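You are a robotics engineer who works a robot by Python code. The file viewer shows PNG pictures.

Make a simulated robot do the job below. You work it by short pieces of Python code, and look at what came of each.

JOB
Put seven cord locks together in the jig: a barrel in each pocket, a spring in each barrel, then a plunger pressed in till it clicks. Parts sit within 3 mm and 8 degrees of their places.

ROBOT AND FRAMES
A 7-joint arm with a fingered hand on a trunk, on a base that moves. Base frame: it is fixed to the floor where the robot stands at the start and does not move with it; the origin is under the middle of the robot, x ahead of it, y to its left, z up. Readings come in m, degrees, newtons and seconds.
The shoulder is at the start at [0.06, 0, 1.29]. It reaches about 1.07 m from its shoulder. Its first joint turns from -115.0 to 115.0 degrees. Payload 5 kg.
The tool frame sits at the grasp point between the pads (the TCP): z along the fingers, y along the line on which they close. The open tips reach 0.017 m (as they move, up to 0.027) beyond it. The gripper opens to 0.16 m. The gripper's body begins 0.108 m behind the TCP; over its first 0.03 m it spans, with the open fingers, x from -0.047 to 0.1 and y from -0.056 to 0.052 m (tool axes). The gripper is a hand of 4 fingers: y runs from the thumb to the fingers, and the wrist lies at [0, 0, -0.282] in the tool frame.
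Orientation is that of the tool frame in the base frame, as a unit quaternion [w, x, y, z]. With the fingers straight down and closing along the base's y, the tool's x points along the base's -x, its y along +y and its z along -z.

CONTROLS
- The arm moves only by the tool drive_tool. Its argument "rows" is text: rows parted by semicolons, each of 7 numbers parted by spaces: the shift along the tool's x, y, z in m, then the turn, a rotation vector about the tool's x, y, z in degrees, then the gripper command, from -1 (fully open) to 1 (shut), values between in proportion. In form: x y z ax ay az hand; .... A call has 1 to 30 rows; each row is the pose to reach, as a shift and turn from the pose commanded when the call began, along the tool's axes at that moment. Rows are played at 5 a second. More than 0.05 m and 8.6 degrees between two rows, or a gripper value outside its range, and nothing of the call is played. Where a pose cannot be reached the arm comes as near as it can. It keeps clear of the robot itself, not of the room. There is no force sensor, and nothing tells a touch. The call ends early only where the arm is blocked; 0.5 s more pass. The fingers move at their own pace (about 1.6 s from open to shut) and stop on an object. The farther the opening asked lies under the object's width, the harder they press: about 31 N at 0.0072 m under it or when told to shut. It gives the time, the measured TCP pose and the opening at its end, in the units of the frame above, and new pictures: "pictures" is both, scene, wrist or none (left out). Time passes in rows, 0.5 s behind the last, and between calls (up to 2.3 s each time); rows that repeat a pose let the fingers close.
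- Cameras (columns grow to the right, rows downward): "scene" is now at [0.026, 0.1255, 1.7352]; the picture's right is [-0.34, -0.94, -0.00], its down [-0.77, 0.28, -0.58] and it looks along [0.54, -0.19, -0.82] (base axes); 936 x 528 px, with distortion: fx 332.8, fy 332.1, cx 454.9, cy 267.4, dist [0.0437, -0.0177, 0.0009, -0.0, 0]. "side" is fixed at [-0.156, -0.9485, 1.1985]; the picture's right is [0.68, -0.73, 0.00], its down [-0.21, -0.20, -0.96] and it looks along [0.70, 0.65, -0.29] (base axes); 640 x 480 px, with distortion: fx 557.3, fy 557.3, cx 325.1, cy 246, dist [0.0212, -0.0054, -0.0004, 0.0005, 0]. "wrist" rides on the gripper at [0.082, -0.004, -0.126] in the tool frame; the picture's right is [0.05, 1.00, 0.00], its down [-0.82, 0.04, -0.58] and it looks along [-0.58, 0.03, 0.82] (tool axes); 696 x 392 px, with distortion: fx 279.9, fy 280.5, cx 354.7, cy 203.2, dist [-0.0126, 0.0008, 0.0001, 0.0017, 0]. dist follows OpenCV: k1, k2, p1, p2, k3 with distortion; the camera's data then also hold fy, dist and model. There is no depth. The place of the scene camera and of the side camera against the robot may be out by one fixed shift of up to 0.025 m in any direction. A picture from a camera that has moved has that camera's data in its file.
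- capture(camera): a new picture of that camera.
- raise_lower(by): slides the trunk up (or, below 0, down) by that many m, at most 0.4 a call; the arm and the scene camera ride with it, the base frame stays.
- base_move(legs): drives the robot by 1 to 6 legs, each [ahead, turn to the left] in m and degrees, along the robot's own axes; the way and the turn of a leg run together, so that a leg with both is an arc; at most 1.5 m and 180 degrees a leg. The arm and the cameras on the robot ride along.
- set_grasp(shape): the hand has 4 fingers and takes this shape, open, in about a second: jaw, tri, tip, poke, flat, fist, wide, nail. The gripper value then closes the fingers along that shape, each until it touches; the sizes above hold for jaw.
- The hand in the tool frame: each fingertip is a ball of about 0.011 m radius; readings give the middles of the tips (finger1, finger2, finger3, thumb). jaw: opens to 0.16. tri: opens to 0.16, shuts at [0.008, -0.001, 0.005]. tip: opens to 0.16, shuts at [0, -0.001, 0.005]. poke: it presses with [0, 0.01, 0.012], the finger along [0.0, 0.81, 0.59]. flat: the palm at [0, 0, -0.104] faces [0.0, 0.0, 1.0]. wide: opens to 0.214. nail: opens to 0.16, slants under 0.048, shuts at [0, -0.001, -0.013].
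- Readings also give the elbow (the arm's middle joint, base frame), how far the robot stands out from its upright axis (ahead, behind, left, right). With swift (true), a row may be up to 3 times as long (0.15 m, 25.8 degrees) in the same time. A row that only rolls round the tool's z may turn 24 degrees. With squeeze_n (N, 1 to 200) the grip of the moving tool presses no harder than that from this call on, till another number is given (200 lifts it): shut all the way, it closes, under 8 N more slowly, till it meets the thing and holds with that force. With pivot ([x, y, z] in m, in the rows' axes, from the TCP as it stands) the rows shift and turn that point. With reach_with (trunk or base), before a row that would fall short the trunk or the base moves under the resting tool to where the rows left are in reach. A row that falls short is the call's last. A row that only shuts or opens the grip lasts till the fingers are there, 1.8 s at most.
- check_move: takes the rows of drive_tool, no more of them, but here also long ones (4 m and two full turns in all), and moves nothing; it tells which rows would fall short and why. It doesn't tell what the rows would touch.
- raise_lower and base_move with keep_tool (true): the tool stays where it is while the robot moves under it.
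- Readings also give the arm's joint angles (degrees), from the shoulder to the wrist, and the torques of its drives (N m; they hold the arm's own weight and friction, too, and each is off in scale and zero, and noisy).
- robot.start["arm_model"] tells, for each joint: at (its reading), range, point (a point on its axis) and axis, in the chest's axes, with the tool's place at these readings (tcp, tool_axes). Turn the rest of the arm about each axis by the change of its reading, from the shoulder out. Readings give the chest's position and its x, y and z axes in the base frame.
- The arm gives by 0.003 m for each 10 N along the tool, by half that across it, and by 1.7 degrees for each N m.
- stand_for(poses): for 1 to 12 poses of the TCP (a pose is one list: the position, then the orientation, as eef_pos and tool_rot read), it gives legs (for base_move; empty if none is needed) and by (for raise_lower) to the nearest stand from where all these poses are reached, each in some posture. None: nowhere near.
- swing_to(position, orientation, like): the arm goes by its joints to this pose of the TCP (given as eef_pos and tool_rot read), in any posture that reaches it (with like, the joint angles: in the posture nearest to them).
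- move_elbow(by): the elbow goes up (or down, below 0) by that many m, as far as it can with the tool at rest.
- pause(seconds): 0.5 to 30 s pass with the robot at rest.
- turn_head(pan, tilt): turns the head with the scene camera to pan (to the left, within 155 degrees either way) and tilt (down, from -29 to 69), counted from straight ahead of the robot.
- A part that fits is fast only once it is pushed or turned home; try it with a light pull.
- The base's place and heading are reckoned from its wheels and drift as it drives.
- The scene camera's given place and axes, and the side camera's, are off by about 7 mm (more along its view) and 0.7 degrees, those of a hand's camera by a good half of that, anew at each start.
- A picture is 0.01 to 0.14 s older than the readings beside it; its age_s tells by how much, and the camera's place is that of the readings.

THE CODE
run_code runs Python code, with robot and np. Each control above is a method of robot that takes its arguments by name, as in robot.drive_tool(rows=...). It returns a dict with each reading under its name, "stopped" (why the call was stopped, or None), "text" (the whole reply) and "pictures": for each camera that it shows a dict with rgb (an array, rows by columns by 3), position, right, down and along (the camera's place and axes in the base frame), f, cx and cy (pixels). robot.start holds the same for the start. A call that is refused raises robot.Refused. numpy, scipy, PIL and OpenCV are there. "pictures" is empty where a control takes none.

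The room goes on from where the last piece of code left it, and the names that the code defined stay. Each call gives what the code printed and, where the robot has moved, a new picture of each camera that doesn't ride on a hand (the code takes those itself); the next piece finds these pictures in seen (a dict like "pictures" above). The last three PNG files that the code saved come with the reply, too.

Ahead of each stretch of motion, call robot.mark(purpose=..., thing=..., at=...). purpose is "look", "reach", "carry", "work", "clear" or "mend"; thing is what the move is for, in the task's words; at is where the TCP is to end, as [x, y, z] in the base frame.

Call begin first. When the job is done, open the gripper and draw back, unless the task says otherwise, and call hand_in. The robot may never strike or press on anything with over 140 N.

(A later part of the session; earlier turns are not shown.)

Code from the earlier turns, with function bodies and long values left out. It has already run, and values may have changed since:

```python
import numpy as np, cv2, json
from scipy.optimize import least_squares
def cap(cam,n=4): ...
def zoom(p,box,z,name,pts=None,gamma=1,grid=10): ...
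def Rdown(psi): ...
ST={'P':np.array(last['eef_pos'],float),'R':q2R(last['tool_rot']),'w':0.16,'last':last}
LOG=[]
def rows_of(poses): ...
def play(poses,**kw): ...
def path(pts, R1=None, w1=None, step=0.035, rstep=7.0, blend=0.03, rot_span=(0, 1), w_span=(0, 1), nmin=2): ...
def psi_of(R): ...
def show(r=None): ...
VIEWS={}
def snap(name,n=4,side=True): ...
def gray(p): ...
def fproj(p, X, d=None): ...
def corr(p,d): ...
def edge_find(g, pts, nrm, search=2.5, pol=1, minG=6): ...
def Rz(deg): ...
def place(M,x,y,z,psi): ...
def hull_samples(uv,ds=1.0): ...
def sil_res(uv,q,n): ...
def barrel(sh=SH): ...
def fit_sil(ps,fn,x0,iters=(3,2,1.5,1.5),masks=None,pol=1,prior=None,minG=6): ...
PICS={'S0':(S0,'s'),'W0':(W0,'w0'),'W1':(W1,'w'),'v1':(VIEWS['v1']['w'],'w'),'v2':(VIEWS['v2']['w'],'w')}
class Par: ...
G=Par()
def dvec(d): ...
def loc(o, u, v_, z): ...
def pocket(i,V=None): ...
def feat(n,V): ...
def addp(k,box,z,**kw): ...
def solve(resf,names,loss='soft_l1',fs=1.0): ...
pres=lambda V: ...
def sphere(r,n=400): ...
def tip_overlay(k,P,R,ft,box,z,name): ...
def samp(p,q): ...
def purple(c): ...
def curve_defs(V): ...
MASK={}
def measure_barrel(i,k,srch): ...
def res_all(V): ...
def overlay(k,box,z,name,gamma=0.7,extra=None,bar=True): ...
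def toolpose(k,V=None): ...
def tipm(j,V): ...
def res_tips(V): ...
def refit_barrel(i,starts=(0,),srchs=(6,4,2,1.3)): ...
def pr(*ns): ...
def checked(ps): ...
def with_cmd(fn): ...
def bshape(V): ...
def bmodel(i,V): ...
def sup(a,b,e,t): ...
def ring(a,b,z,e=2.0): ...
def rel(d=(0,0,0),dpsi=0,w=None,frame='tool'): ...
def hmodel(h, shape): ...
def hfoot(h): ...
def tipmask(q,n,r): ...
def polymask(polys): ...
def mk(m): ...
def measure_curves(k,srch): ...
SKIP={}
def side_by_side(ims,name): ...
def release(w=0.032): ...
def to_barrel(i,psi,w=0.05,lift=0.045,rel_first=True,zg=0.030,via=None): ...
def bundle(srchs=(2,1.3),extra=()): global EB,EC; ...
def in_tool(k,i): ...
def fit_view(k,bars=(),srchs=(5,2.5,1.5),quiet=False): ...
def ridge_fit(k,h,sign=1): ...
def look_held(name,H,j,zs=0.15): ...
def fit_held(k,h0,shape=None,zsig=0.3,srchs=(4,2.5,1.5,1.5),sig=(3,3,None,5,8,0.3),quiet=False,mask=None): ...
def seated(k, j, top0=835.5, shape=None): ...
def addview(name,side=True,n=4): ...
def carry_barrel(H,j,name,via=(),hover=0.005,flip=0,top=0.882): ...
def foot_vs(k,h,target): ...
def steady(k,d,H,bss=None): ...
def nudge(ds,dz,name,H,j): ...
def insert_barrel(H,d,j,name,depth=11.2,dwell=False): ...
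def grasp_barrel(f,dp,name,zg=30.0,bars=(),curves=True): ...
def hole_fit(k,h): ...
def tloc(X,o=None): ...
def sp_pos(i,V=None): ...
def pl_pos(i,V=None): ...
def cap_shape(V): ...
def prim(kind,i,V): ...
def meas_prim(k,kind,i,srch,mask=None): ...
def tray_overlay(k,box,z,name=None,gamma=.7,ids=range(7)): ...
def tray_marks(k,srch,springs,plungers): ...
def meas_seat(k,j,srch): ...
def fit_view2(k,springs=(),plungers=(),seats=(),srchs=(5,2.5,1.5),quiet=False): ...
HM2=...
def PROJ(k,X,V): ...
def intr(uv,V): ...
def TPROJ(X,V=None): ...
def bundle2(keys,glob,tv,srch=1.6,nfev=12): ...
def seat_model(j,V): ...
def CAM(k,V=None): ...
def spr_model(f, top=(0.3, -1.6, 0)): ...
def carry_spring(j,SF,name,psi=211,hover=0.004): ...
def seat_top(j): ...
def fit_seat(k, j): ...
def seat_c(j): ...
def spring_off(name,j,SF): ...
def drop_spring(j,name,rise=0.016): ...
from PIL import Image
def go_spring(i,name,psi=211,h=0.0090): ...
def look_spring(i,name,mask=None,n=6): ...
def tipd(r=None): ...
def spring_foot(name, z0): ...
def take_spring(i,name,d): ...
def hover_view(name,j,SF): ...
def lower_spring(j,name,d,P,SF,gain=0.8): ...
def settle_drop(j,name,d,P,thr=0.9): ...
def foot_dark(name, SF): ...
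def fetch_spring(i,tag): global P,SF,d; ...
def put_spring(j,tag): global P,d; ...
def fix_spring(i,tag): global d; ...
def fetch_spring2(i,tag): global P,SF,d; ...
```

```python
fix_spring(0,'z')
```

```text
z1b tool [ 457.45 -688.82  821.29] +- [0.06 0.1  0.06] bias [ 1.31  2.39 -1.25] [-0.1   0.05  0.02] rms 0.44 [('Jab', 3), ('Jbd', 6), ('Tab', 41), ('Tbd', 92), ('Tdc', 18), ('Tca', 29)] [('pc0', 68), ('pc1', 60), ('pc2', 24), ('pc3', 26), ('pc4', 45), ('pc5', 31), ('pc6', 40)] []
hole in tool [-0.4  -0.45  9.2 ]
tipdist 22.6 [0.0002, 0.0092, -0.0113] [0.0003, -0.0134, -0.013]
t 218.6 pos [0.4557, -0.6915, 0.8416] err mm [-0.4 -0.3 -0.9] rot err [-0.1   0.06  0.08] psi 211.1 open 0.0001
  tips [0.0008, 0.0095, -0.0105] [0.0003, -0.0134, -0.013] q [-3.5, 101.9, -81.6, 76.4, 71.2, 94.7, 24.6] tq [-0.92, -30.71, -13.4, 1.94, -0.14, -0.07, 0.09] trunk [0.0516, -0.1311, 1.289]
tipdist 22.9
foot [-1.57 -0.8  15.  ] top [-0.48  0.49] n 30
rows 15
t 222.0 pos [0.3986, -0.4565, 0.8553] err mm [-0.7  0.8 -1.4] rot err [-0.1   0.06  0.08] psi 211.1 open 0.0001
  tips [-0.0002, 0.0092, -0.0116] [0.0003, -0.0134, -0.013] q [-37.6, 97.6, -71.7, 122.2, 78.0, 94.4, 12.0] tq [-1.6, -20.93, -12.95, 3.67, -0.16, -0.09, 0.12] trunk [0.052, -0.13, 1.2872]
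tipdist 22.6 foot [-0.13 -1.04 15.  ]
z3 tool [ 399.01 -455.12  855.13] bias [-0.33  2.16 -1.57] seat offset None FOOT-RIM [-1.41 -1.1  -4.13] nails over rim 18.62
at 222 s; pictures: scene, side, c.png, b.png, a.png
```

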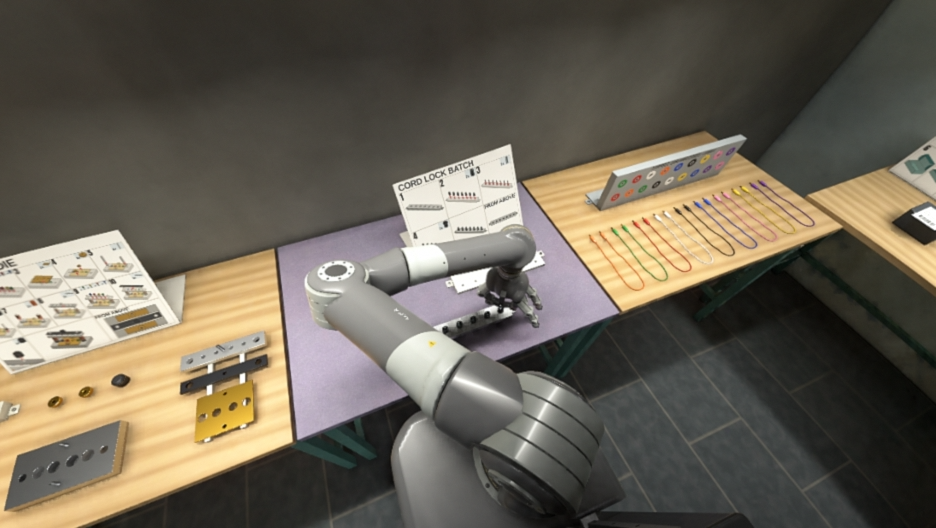

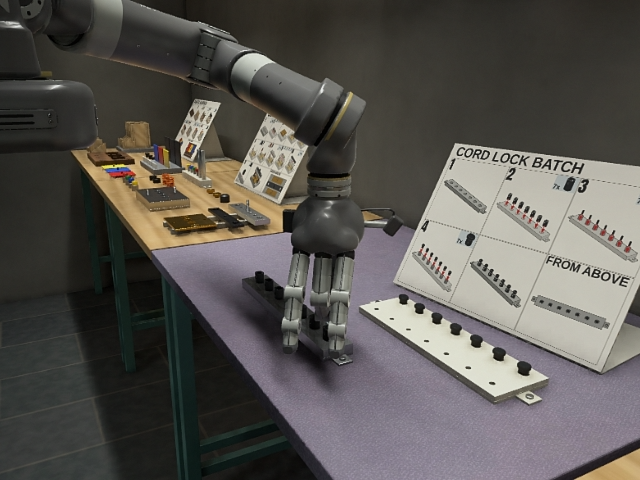

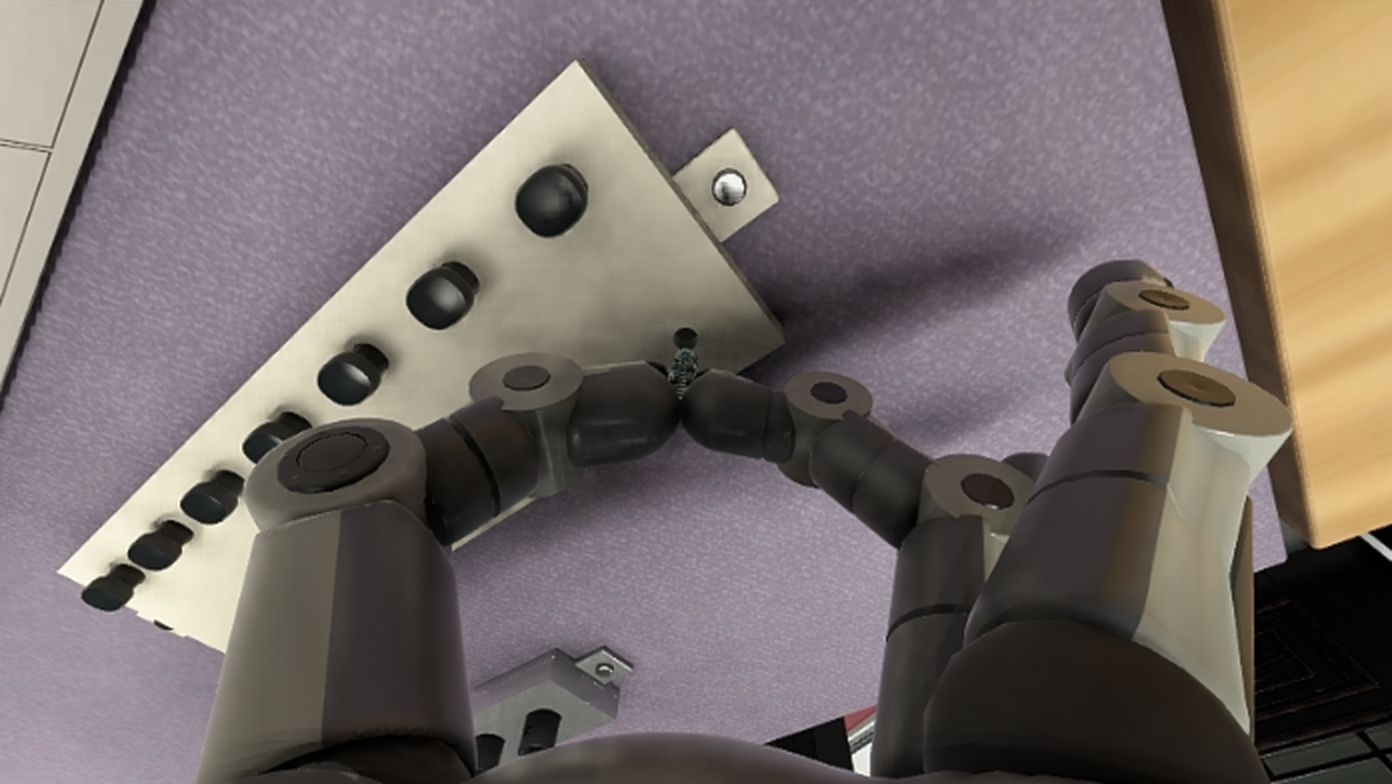

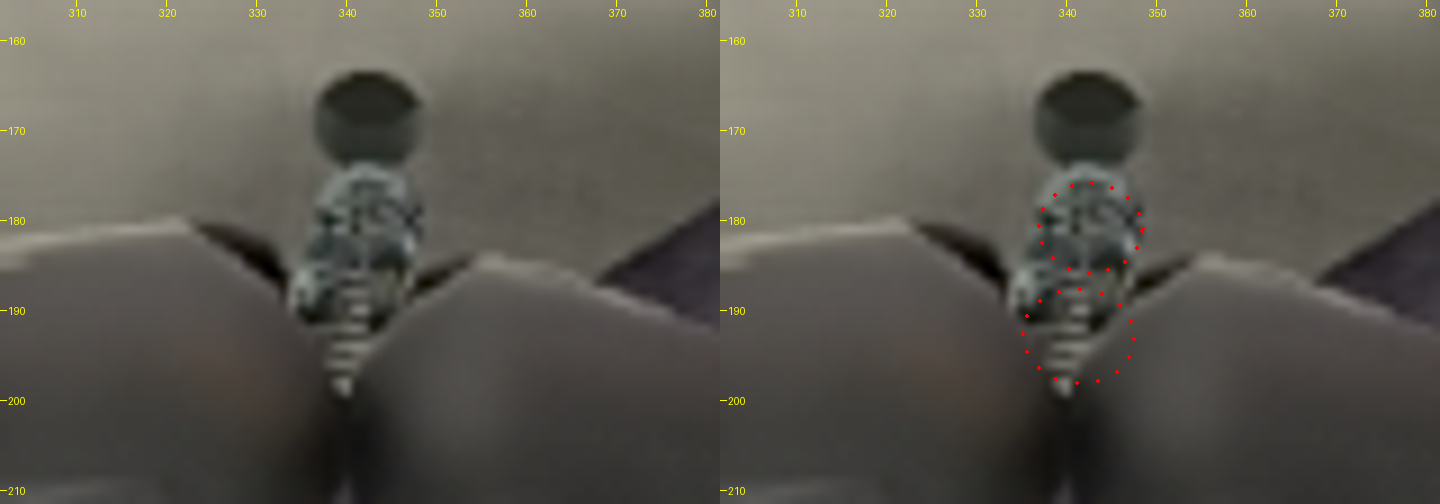

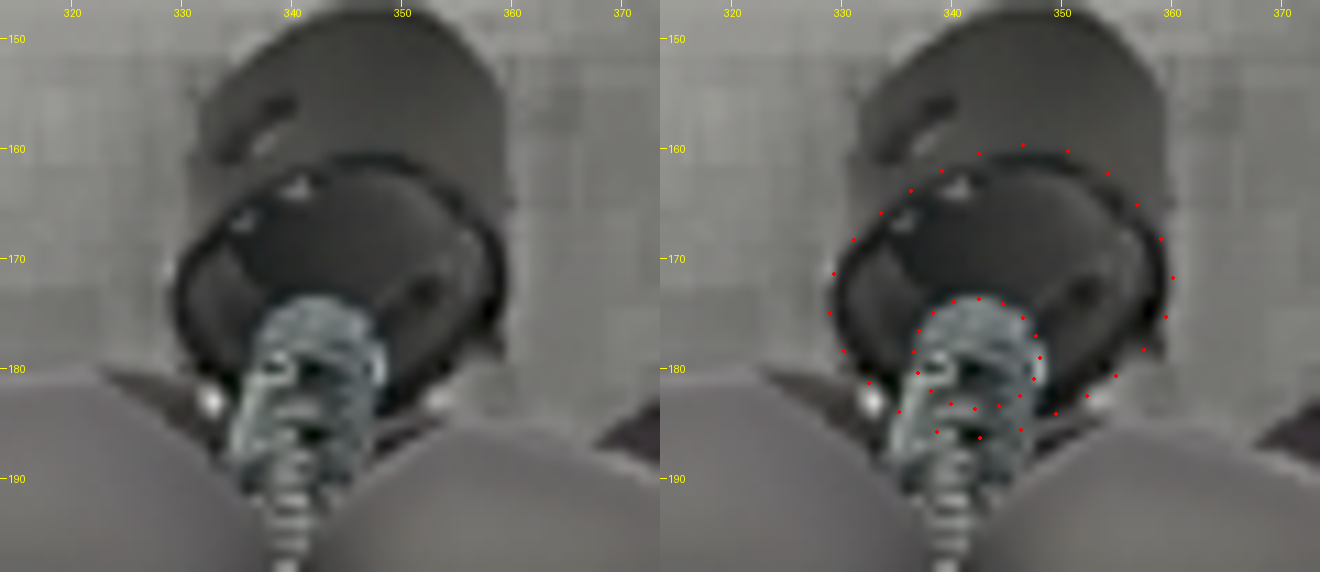

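```python
put_spring(0,'z')
```

```text
t 223.1 pos [0.3992, -0.4582, 0.8358] err mm [ 0.   0.3 -2.9] rot err [0.06 0.1  0.08] psi 211.1 open 0.0001
  tips [-0.0002, 0.0092, -0.0116] [0.0003, -0.0134, -0.013] q [-37.4, 100.3, -70.3, 120.6, 80.7, 94.3, 12.8] tq [-1.45, -20.26, -12.89, 4.41, -0.07, -0.17, 0.07] trunk [0.051, -0.1312, 1.29]
tipdist 22.6
z4 tool [ 399.53 -456.68  836.38] bias [ 0.35  1.85 -2.3 ] seat offset None FOOT-RIM [ 0.2  -0.77 14.63] nails over rim -0.13
t 225.0 pos [0.3967, -0.4588, 0.8539] err mm [-2.5 -0.3 -0.8] rot err [-0.1   0.06  0.08] psi 211.1 open 0.0155
  tips [-0.0009, 0.0189, -0.0113] [0.0, -0.0206, -0.013] q [-37.3, 98.3, -71.7, 121.7, 78.5, 94.6, 12.0] tq [-0.46, -21.01, -13.18, 4.12, -0.09, -0.07, -0.03] trunk [0.051, -0.1311, 1.29]
at 225 s; pictures: scene, side, a.png, b.png
```

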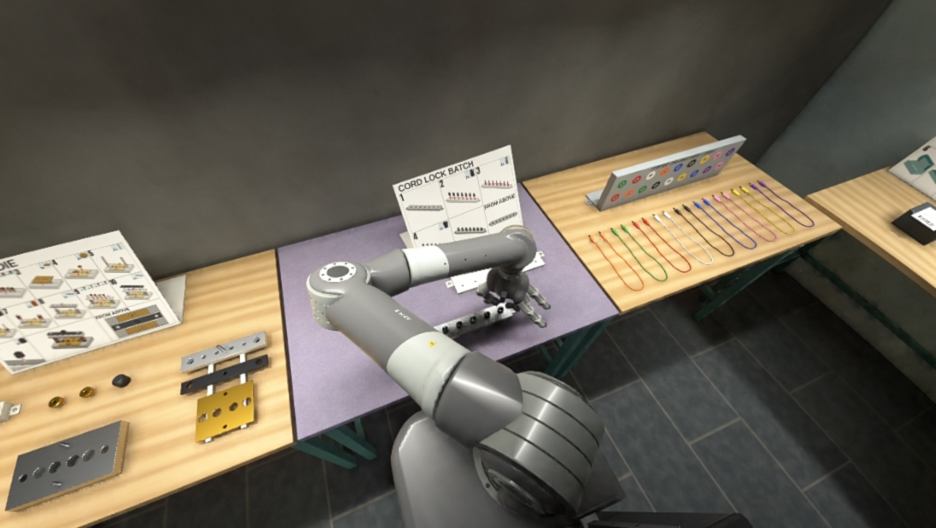

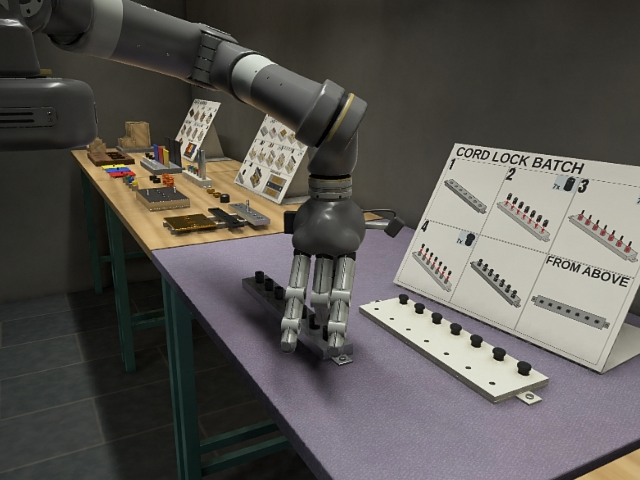

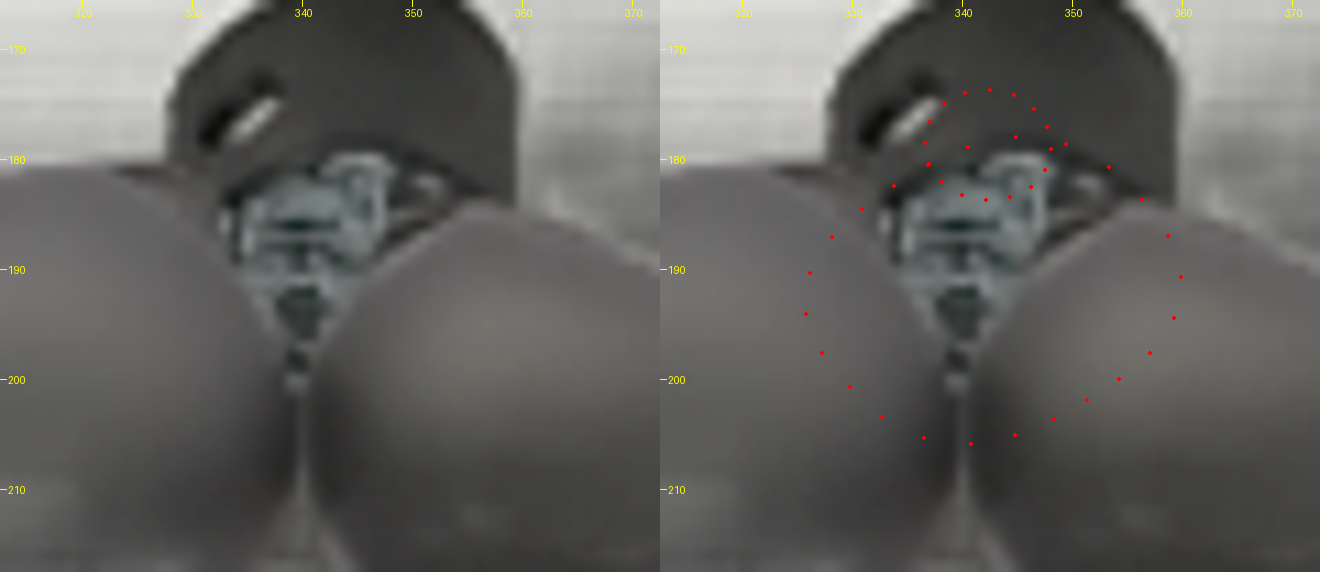

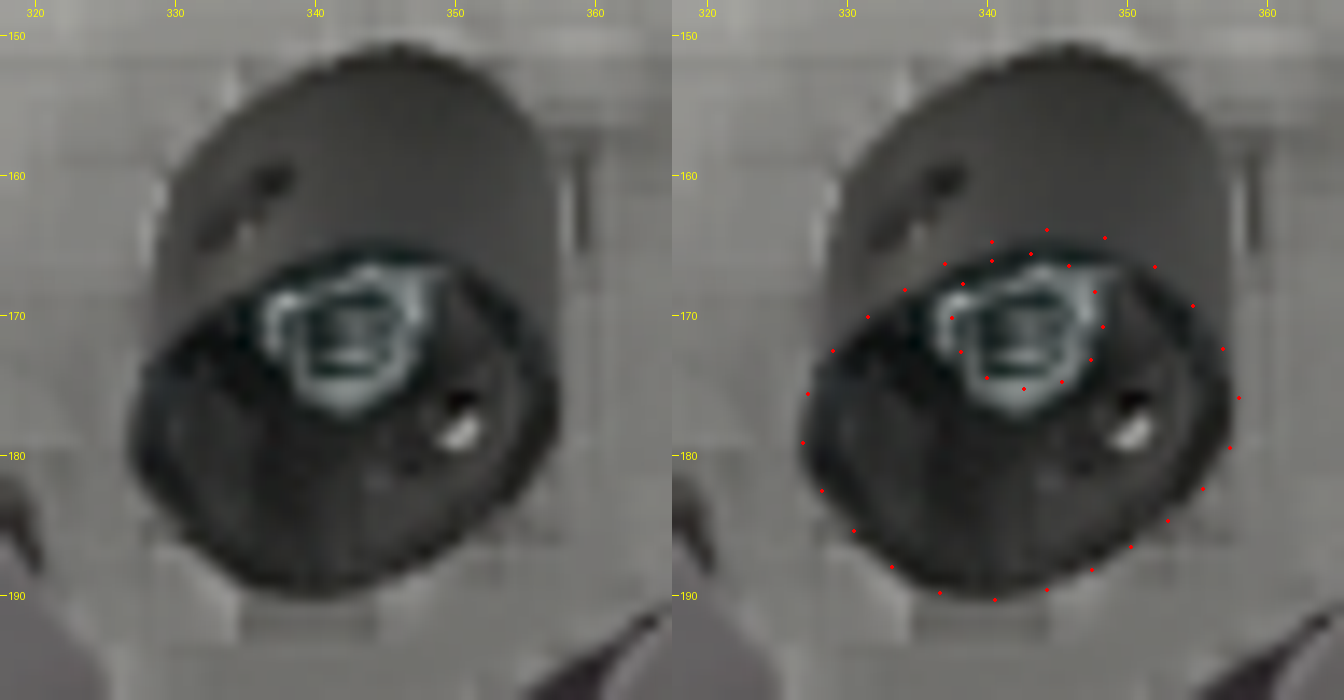

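```python
ims=[]
for k,i in [('z1b',0),('z1b',1),('z1b',2),('z1b',4),('z1b',5),('z2',5)]:
    c=PROJ(k,pl_pos(i)+[0,0,0.007],G.v)[0]; box=(c[0]-30,c[1]-28,c[0]+30,c[1]+28)
    box=tuple(np.array(box)+np.array([1,0,1,0])*max(0,-box[0]))
    ims.append(zoom(VIEWS[k]['w'],box,8,None,gamma=0.5))
side_by_side(ims[:3],'a.png'); side_by_side(ims[3:],'b.png')
s=cap('side',16)
side_by_side([zoom(s,(480,340,540,392),12,None,gamma=0.6),zoom(s,(450,225,490,255),18,None,gamma=0.7)],'c.png')
```

```text
at 225 s; pictures: a.png, b.png, c.png
```

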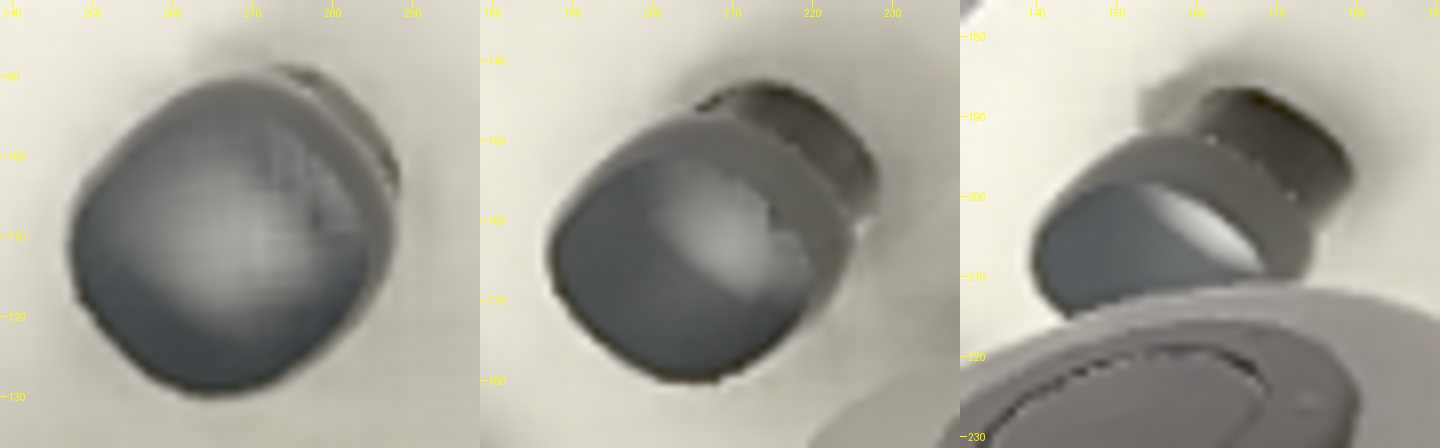

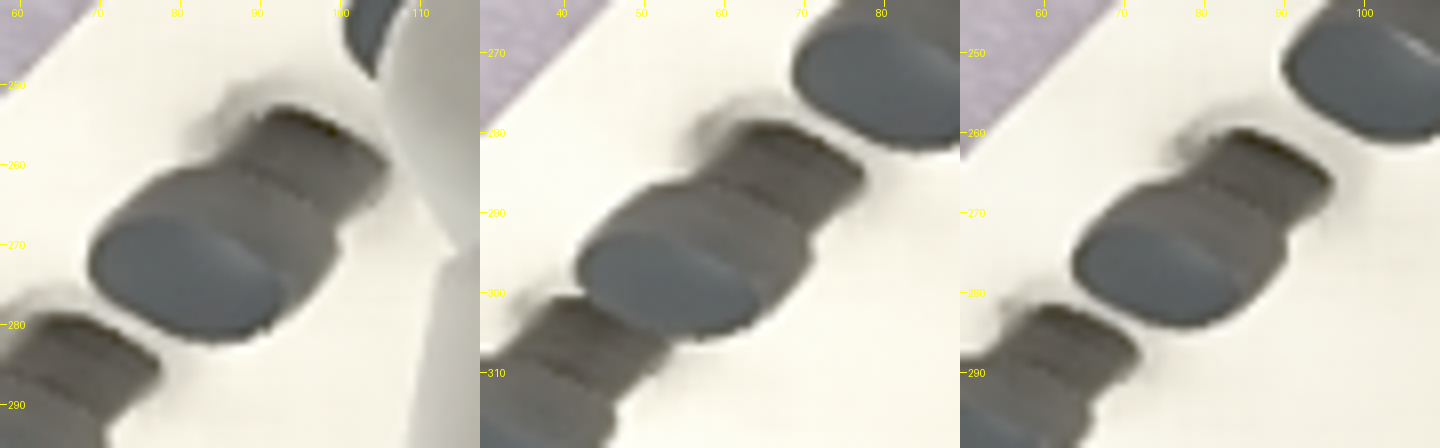

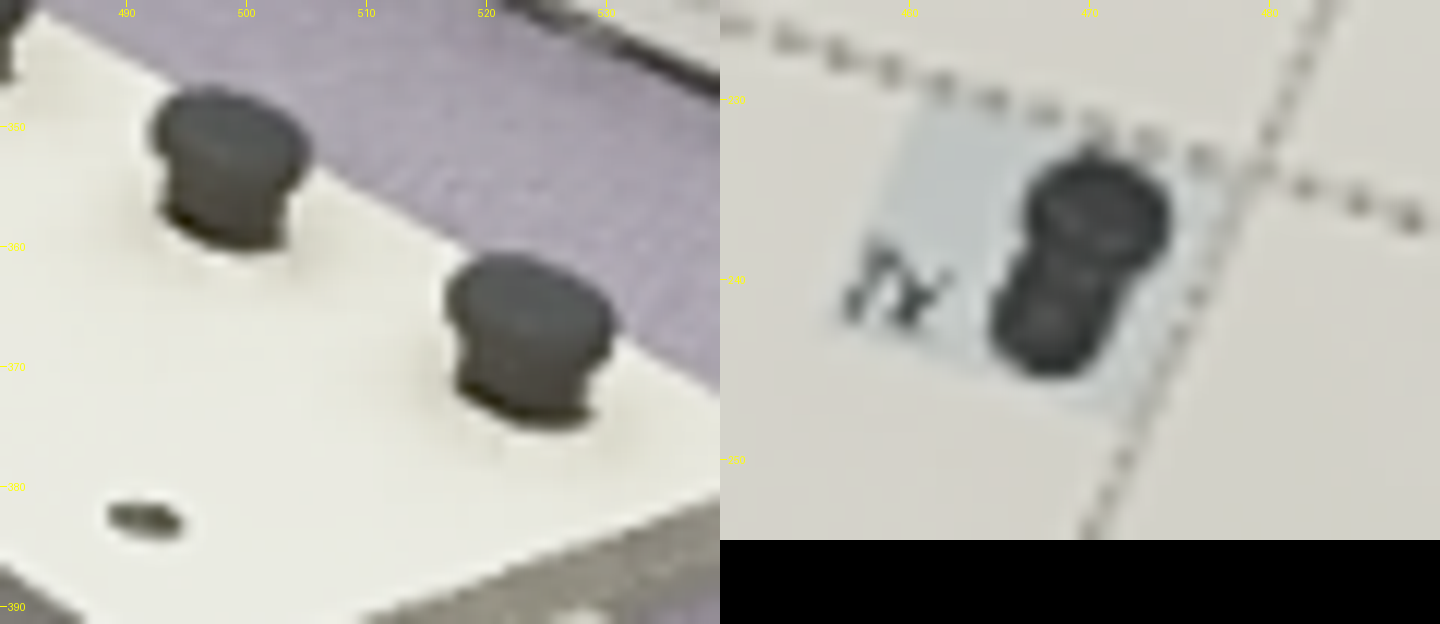

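```python
side_by_side([zoom(s,(466,254,526,312),12,None,gamma=1.0),zoom(s,(410,240,460,298),12,None,gamma=1.0)],'c.png')
def cap3(x):
    a,b_,t0,h1,t2,h2,top,e=x
    return np.r_[ring((a-t0)/1e3,(b_-t0)/1e3,top/1e3,e),ring(a/1e3,b_/1e3,(top-h1)/1e3,e),ring((a-t2)/1e3,(b_-t2)/1e3,(top-h2)/1e3,e)]
Rt=Rz(G.v['tray'][2]-90)
ks=['t1','t2','u1','u2','w1','w2','x1','x2','y1','y1b','y2','z1','z1b','z2']
for k in ks:
    if k.endswith('2'): fit_view2(k,plungers=range(7),quiet=True)
def cap_data(x,srch):
    D=[]
    for k in ks:
        p=PICS[k][0]; g=gray(p); c=CAM(k)
        for i in range(7):
            M=pl_pos(i)+cap3(x)@Rt.T; dd=M.mean(0)-c['position']
            if dd@c['along']<0.6*np.linalg.norm(dd): continue
            pts,n=hull_samples(PROJ(k,M,G.v),1.5); ax=np.diff(PROJ(k,[M.mean(0),M.mean(0)+[0,0,.001]],G.v),axis=0)[0]; ax/=np.linalg.norm(ax)
            if pts.min()<3 or pts[:,0].max()>690 or pts[:,1].max()>388: continue
            q,ok,_=edge_find(g,pts,n,srch,1,6); ok&=(samp(p,q+2*n).mean(1)>130)&(samp(p,q+3.5*n).mean(1)>130)&MASK[k](q)
            if ok.sum()>10: D.append((k,i,q[ok],n[ok]))
    return D
x=np.array([9.2,7.8,0.9,3.5,0.0,4.8,14.0,2.5]); x0=x.copy()
for srch in(1.5,1.0):
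    D=cap_data(x,srch)
    o=least_squares(lambda x:np.r_[np.concatenate([(sil_res(PROJ(k,pl_pos(i)+cap3(x)@Rt.T,G.v),q,n)-0.2)/.4 for k,i,q,n in D]),(x-x0)/1.0],x,loss='soft_l1',max_nfev=15); x=o.x
    print(len(D),x.round(2),np.sqrt(np.mean(o.fun**2)))
CAPX=x
ims=[]
for k,i in [('z1b',0),('z1b',1),('z1b',4)]:
    c=PROJ(k,pl_pos(i)+[0,0,0.007],G.v)[0]; box=(c[0]-30,c[1]-28,c[0]+30,c[1]+28)
    ims.append(zoom(VIEWS[k]['w'],box,8,None,gamma=0.5,pts=PROJ(k,pl_pos(i)+cap3(x)[::3]@Rt.T,G.v)))
side_by_side(ims,'a.png')
```

```text
78 [ 9.27  7.77  0.77  2.54  0.22  5.18 13.5   2.53] 0.5465961045858083
78 [ 9.27  7.79  0.7   2.61  0.26  5.31 13.43  2.53] 0.4517773484511541
at 225 s; pictures: c.png, a.png
```

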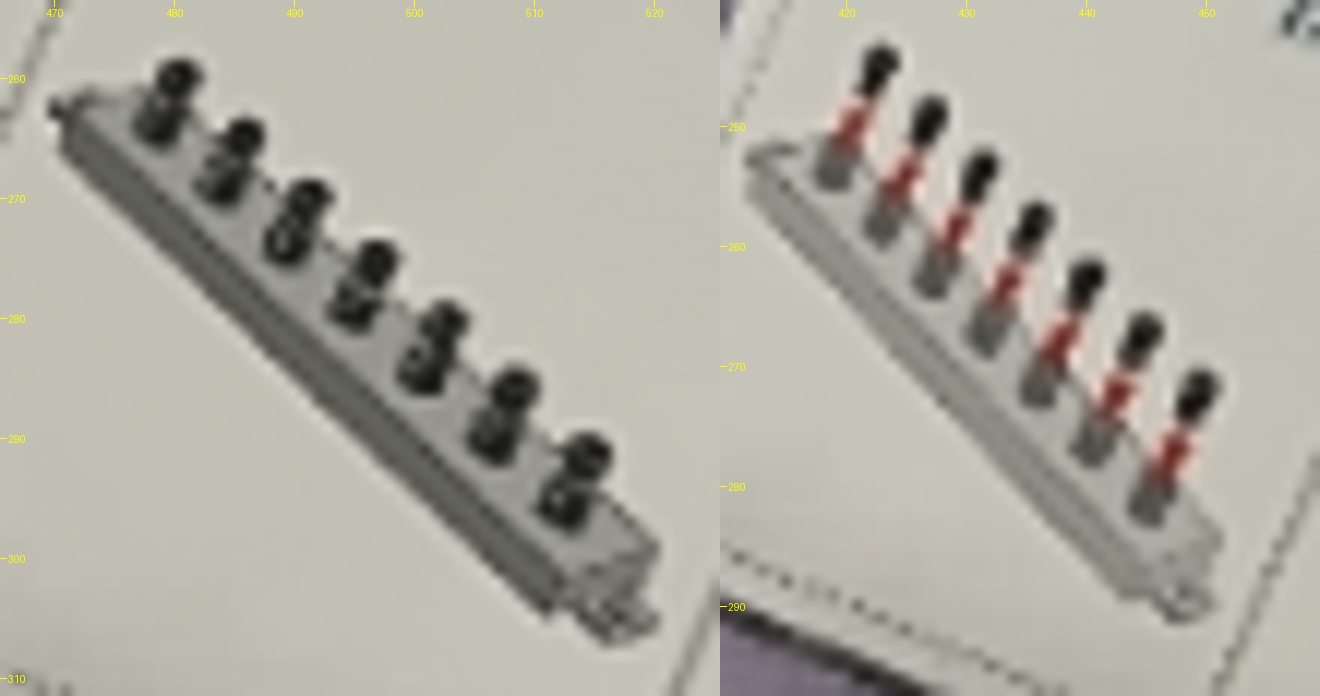

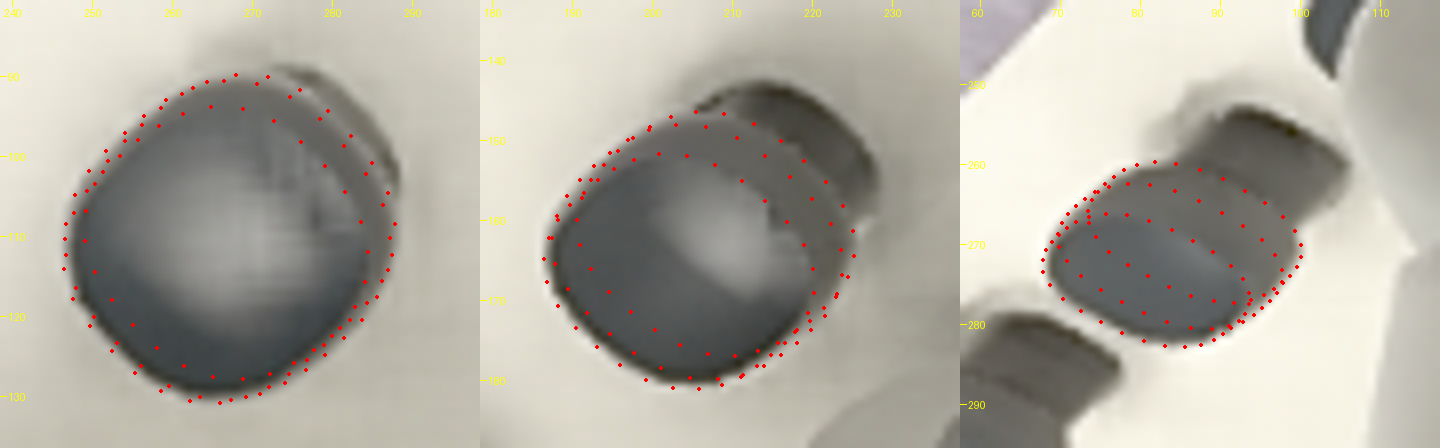

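```python
print(SKIP.get('s1'),SKIP['s2'])
# use the refined cap outline from now on
def cap_shape(V): x=CAPX.copy(); x[6]=0; return cap3(x)
G.v['plg'][5]=CAPX[6]
BP=np.array([0.0,0.002,-0.001]); PSI=160.6
def look_plunger(i,name,left,mask=None,n=6):
    v=addview(name,n=n); SKIP[name]=SKIP['s2']; MASK[name]=mk(HM2 if mask is None else mask)
    P,R=fit_view2(name,plungers=[k for k in left if k!=i],springs=[k for k in range(7)])
    # the plunger's own offset in its hole
    p=PICS[name][0]; x=np.zeros(3); M=lambda x:pl_pos(i)+np.r_[x[:2],0]/1e3+cap3(CAPX)@Rz(G.v['tray'][2]-90+x[2]).T
    for srch in(2.5,1.5):
        pts,nn=hull_samples(PROJ(name,M(x),G.v),1.0); q,ok,_=edge_find(gray(p),pts,nn,srch,1,4); ok&=(samp(p,q+2*nn).mean(1)>70)&(nn[:,1]>-0.5)
        x=least_squares(lambda x:np.r_[(sil_res(PROJ(name,M(x),G.v),q[ok],nn[ok])-0.2)/.5,x/[.7,.7,3]],x,loss='soft_l1').x
    d=R.T@(pl_pos(i)+np.r_[x[:2],0]/1e3-P)*1e3; print('own offset',x.round(2),ok.sum(),'plunger in tool',d.round(2))
    c=PROJ(name,pl_pos(i)+[0,0,0.008],G.v)[0]; box=(c[0]-40,c[1]-32,c[0]+40,c[1]+28)
    side_by_side([zoom(v['w'],box,9,None,gamma=0.6),zoom(v['w'],box,9,None,gamma=0.6,pts=PROJ(name,M(x)[::3],G.v))],'a.png')
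    Image.fromarray(np.uint8(v['w']['rgb'])).resize((1392,784),Image.LANCZOS).save('c.png')
    return d
def go_plunger(i,name,left,h=0.0104,zc=0.862):
    R1=Rdown(PSI); T=pl_pos(i)-R1@np.array([0,-0.0019,0])+[0,0,h]; C=T-BP
    robot.mark(purpose='reach',thing='plunger',at=T.tolist())
    zc=max(ST['P'][2],zc); first=[np.r_[ST['P'][:2],zc]] if zc-ST['P'][2]>0.01 else []
    ps=with_cmd([lambda:path(first+[np.r_[C[:2],zc],C+[0,0,0.012]],R1,0.020,step=0.035,rstep=8,blend=0.02,rot_span=(0,.8),w_span=(0,.1)),lambda:path([C],step=0.006)])
    ps+=[ps[-1]]; print('rows',len(ps)); play(checked(ps)); show()
    return look_plunger(i,name,left)
d=go_plunger(6,'p6a',range(7))
```

```text
('P0', 'P1', 'P2', 'P3', 'P4', 'P5', 'P6') ('P0', 'P1', 'P2', 'P3', 'P4', 'P5', 'P6')
rows 15
t 228.5 pos [0.5972, -0.4544, 0.8191] err mm [-0.7 -0.3 -4.4] rot err [-0.29  0.21  0.28] psi 160.9 open 0.0187
  tips [-0.0001, 0.0207, -0.0111] [0.0, -0.023, -0.0125] q [-37.8, 107.5, -81.7, 91.0, 77.4, 98.7, 92.4] tq [-1.17, -27.27, -13.84, 4.51, -0.26, 0.0, 0.06] trunk [0.053, -0.1319, 1.2887]
p6a tool [ 596.9  -453.44  820.43] +- [0.08 0.13 0.08] bias [-1.04  0.66 -3.06] [-0.18  0.16  0.12] rms 0.44 [('Jbd', 11), ('Tbd', 34), ('Tdc', 10), ('Tca', 48)] [('sh4', 14), ('sh5', 22), ('pc4', 10), ('pc5', 67)] []
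own offset [0.01 0.04 0.  ] 73 plunger in tool [-1.68 -2.46  8.33]
at 229 s; pictures: scene, side, a.png, c.png
```

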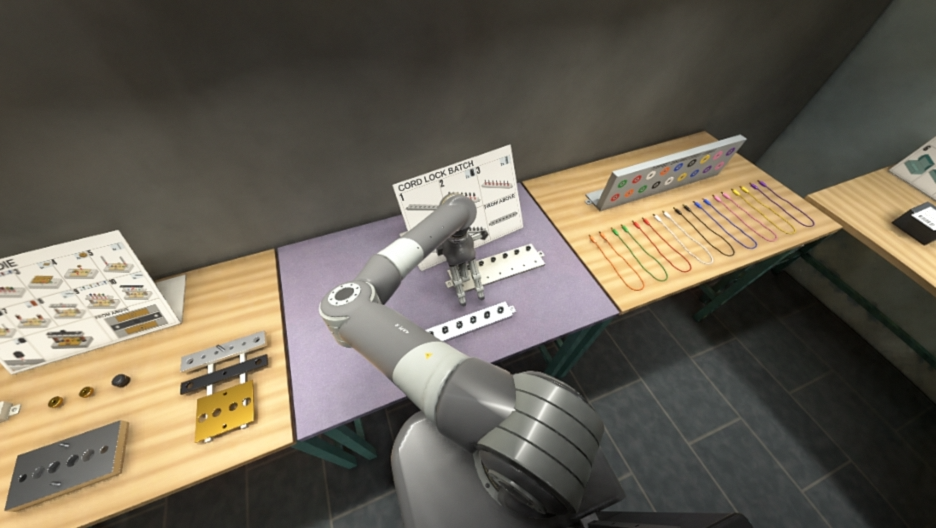

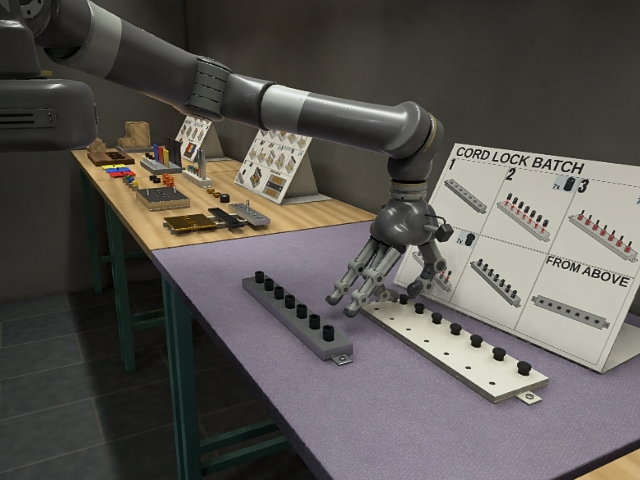

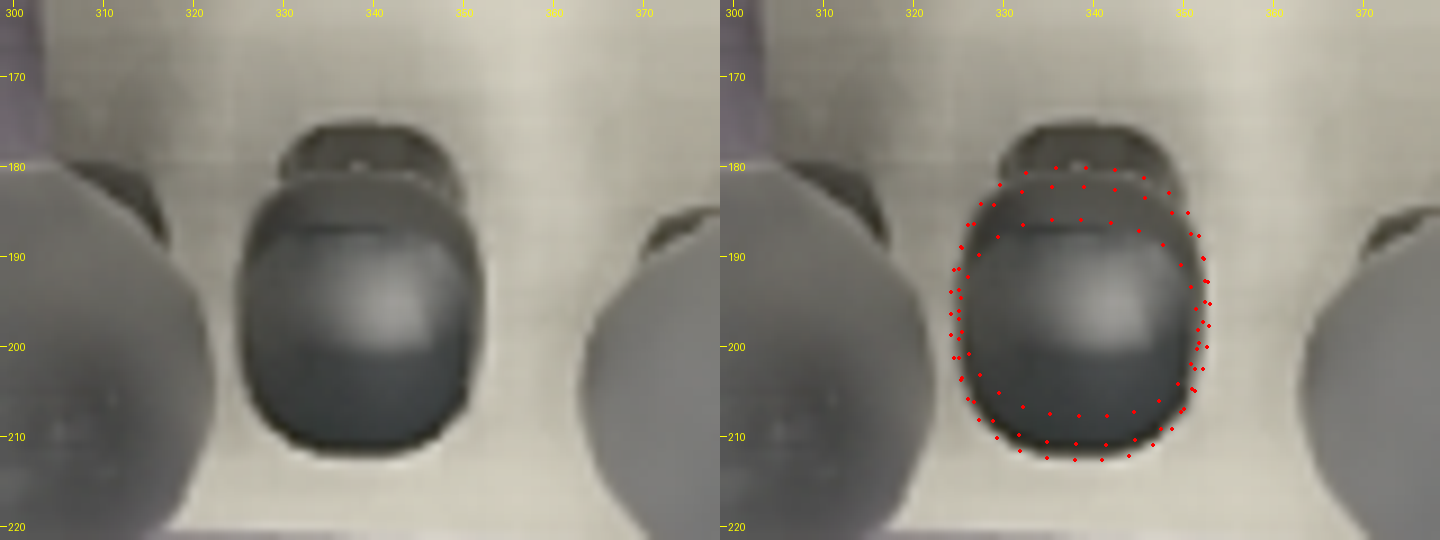

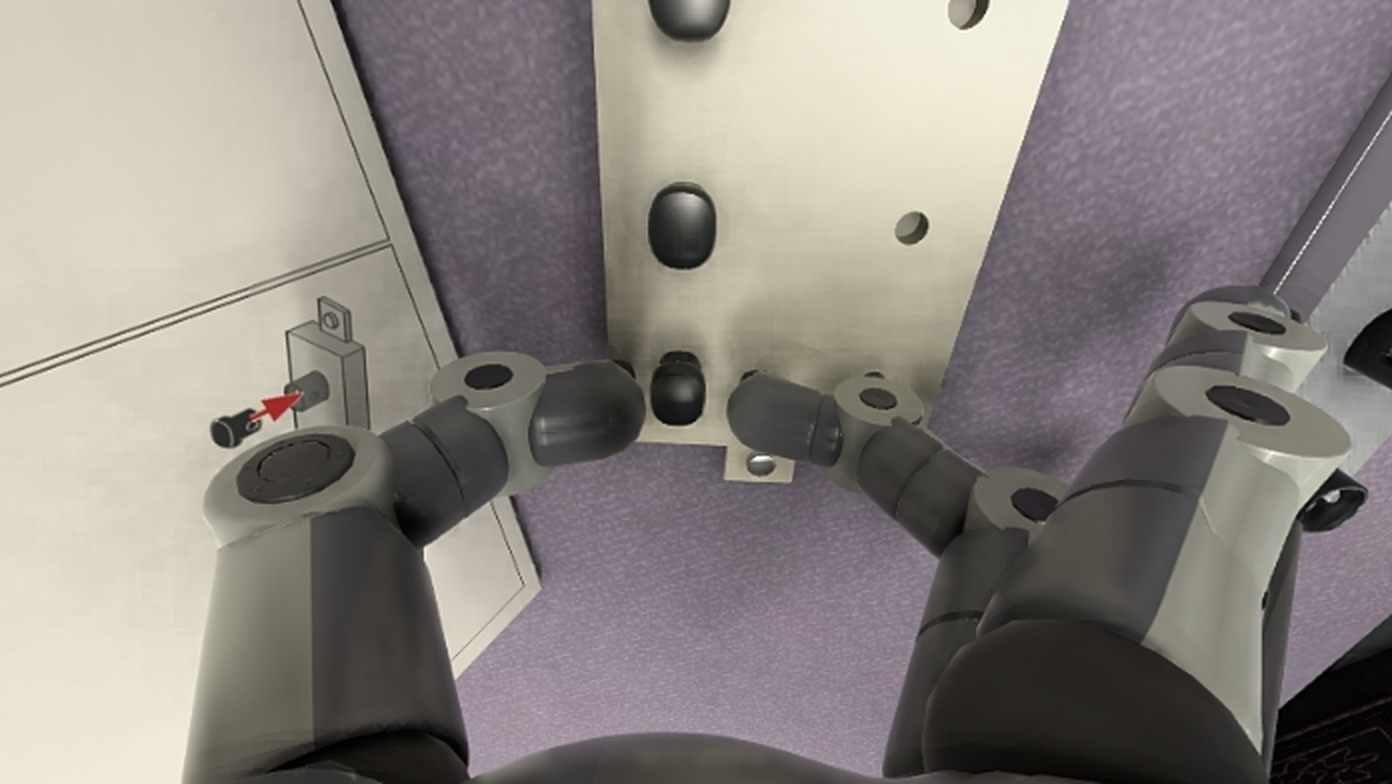

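```python
def fix_plunger(i,name,left,d,h=10.4):
    c=np.array([d[0]*0.85,(d[1]+1.9)*0.8,d[2]-h]); robot.mark(purpose='reach',thing='plunger',at=(pl_pos(i)+[0,0,h/1e3]).tolist())
    play([rel(c)]); show(); return look_plunger(i,name,left)
d=fix_plunger(6,'p6b',range(7),d)
zoom(VIEWS['p6b']['w'],(95,170,195,235),14,'b.png',gamma=0.6)
```

```text
t 229.0 pos [0.5973, -0.4526, 0.8219] err mm [-1.5  0.3 -3.7] rot err [-0.29  0.21  0.28] psi 160.9 open 0.0187
  tips [-0.0001, 0.0207, -0.0111] [0.0, -0.023, -0.0125] q [-38.0, 107.3, -81.8, 91.0, 77.2, 98.7, 92.5] tq [-1.12, -26.77, -13.78, 4.32, -0.21, -0.08, 0.09] trunk [0.053, -0.1317, 1.2887]
p6b tool [ 598.33 -452.    822.31] +- [0.09 0.14 0.08] bias [-0.51  0.9  -3.26] [-0.25  0.17  0.16] rms 0.43 [('Jbd', 11), ('Tbd', 34), ('Tdc', 10), ('Tca', 50)] [('sh4', 9), ('sh5', 21), ('pc5', 68)] []
own offset [-0.02 -0.02  0.13] 73 plunger in tool [ 0.2  -1.57 10.21]
at 229 s; pictures: scene, side, a.png, c.png, b.png
```

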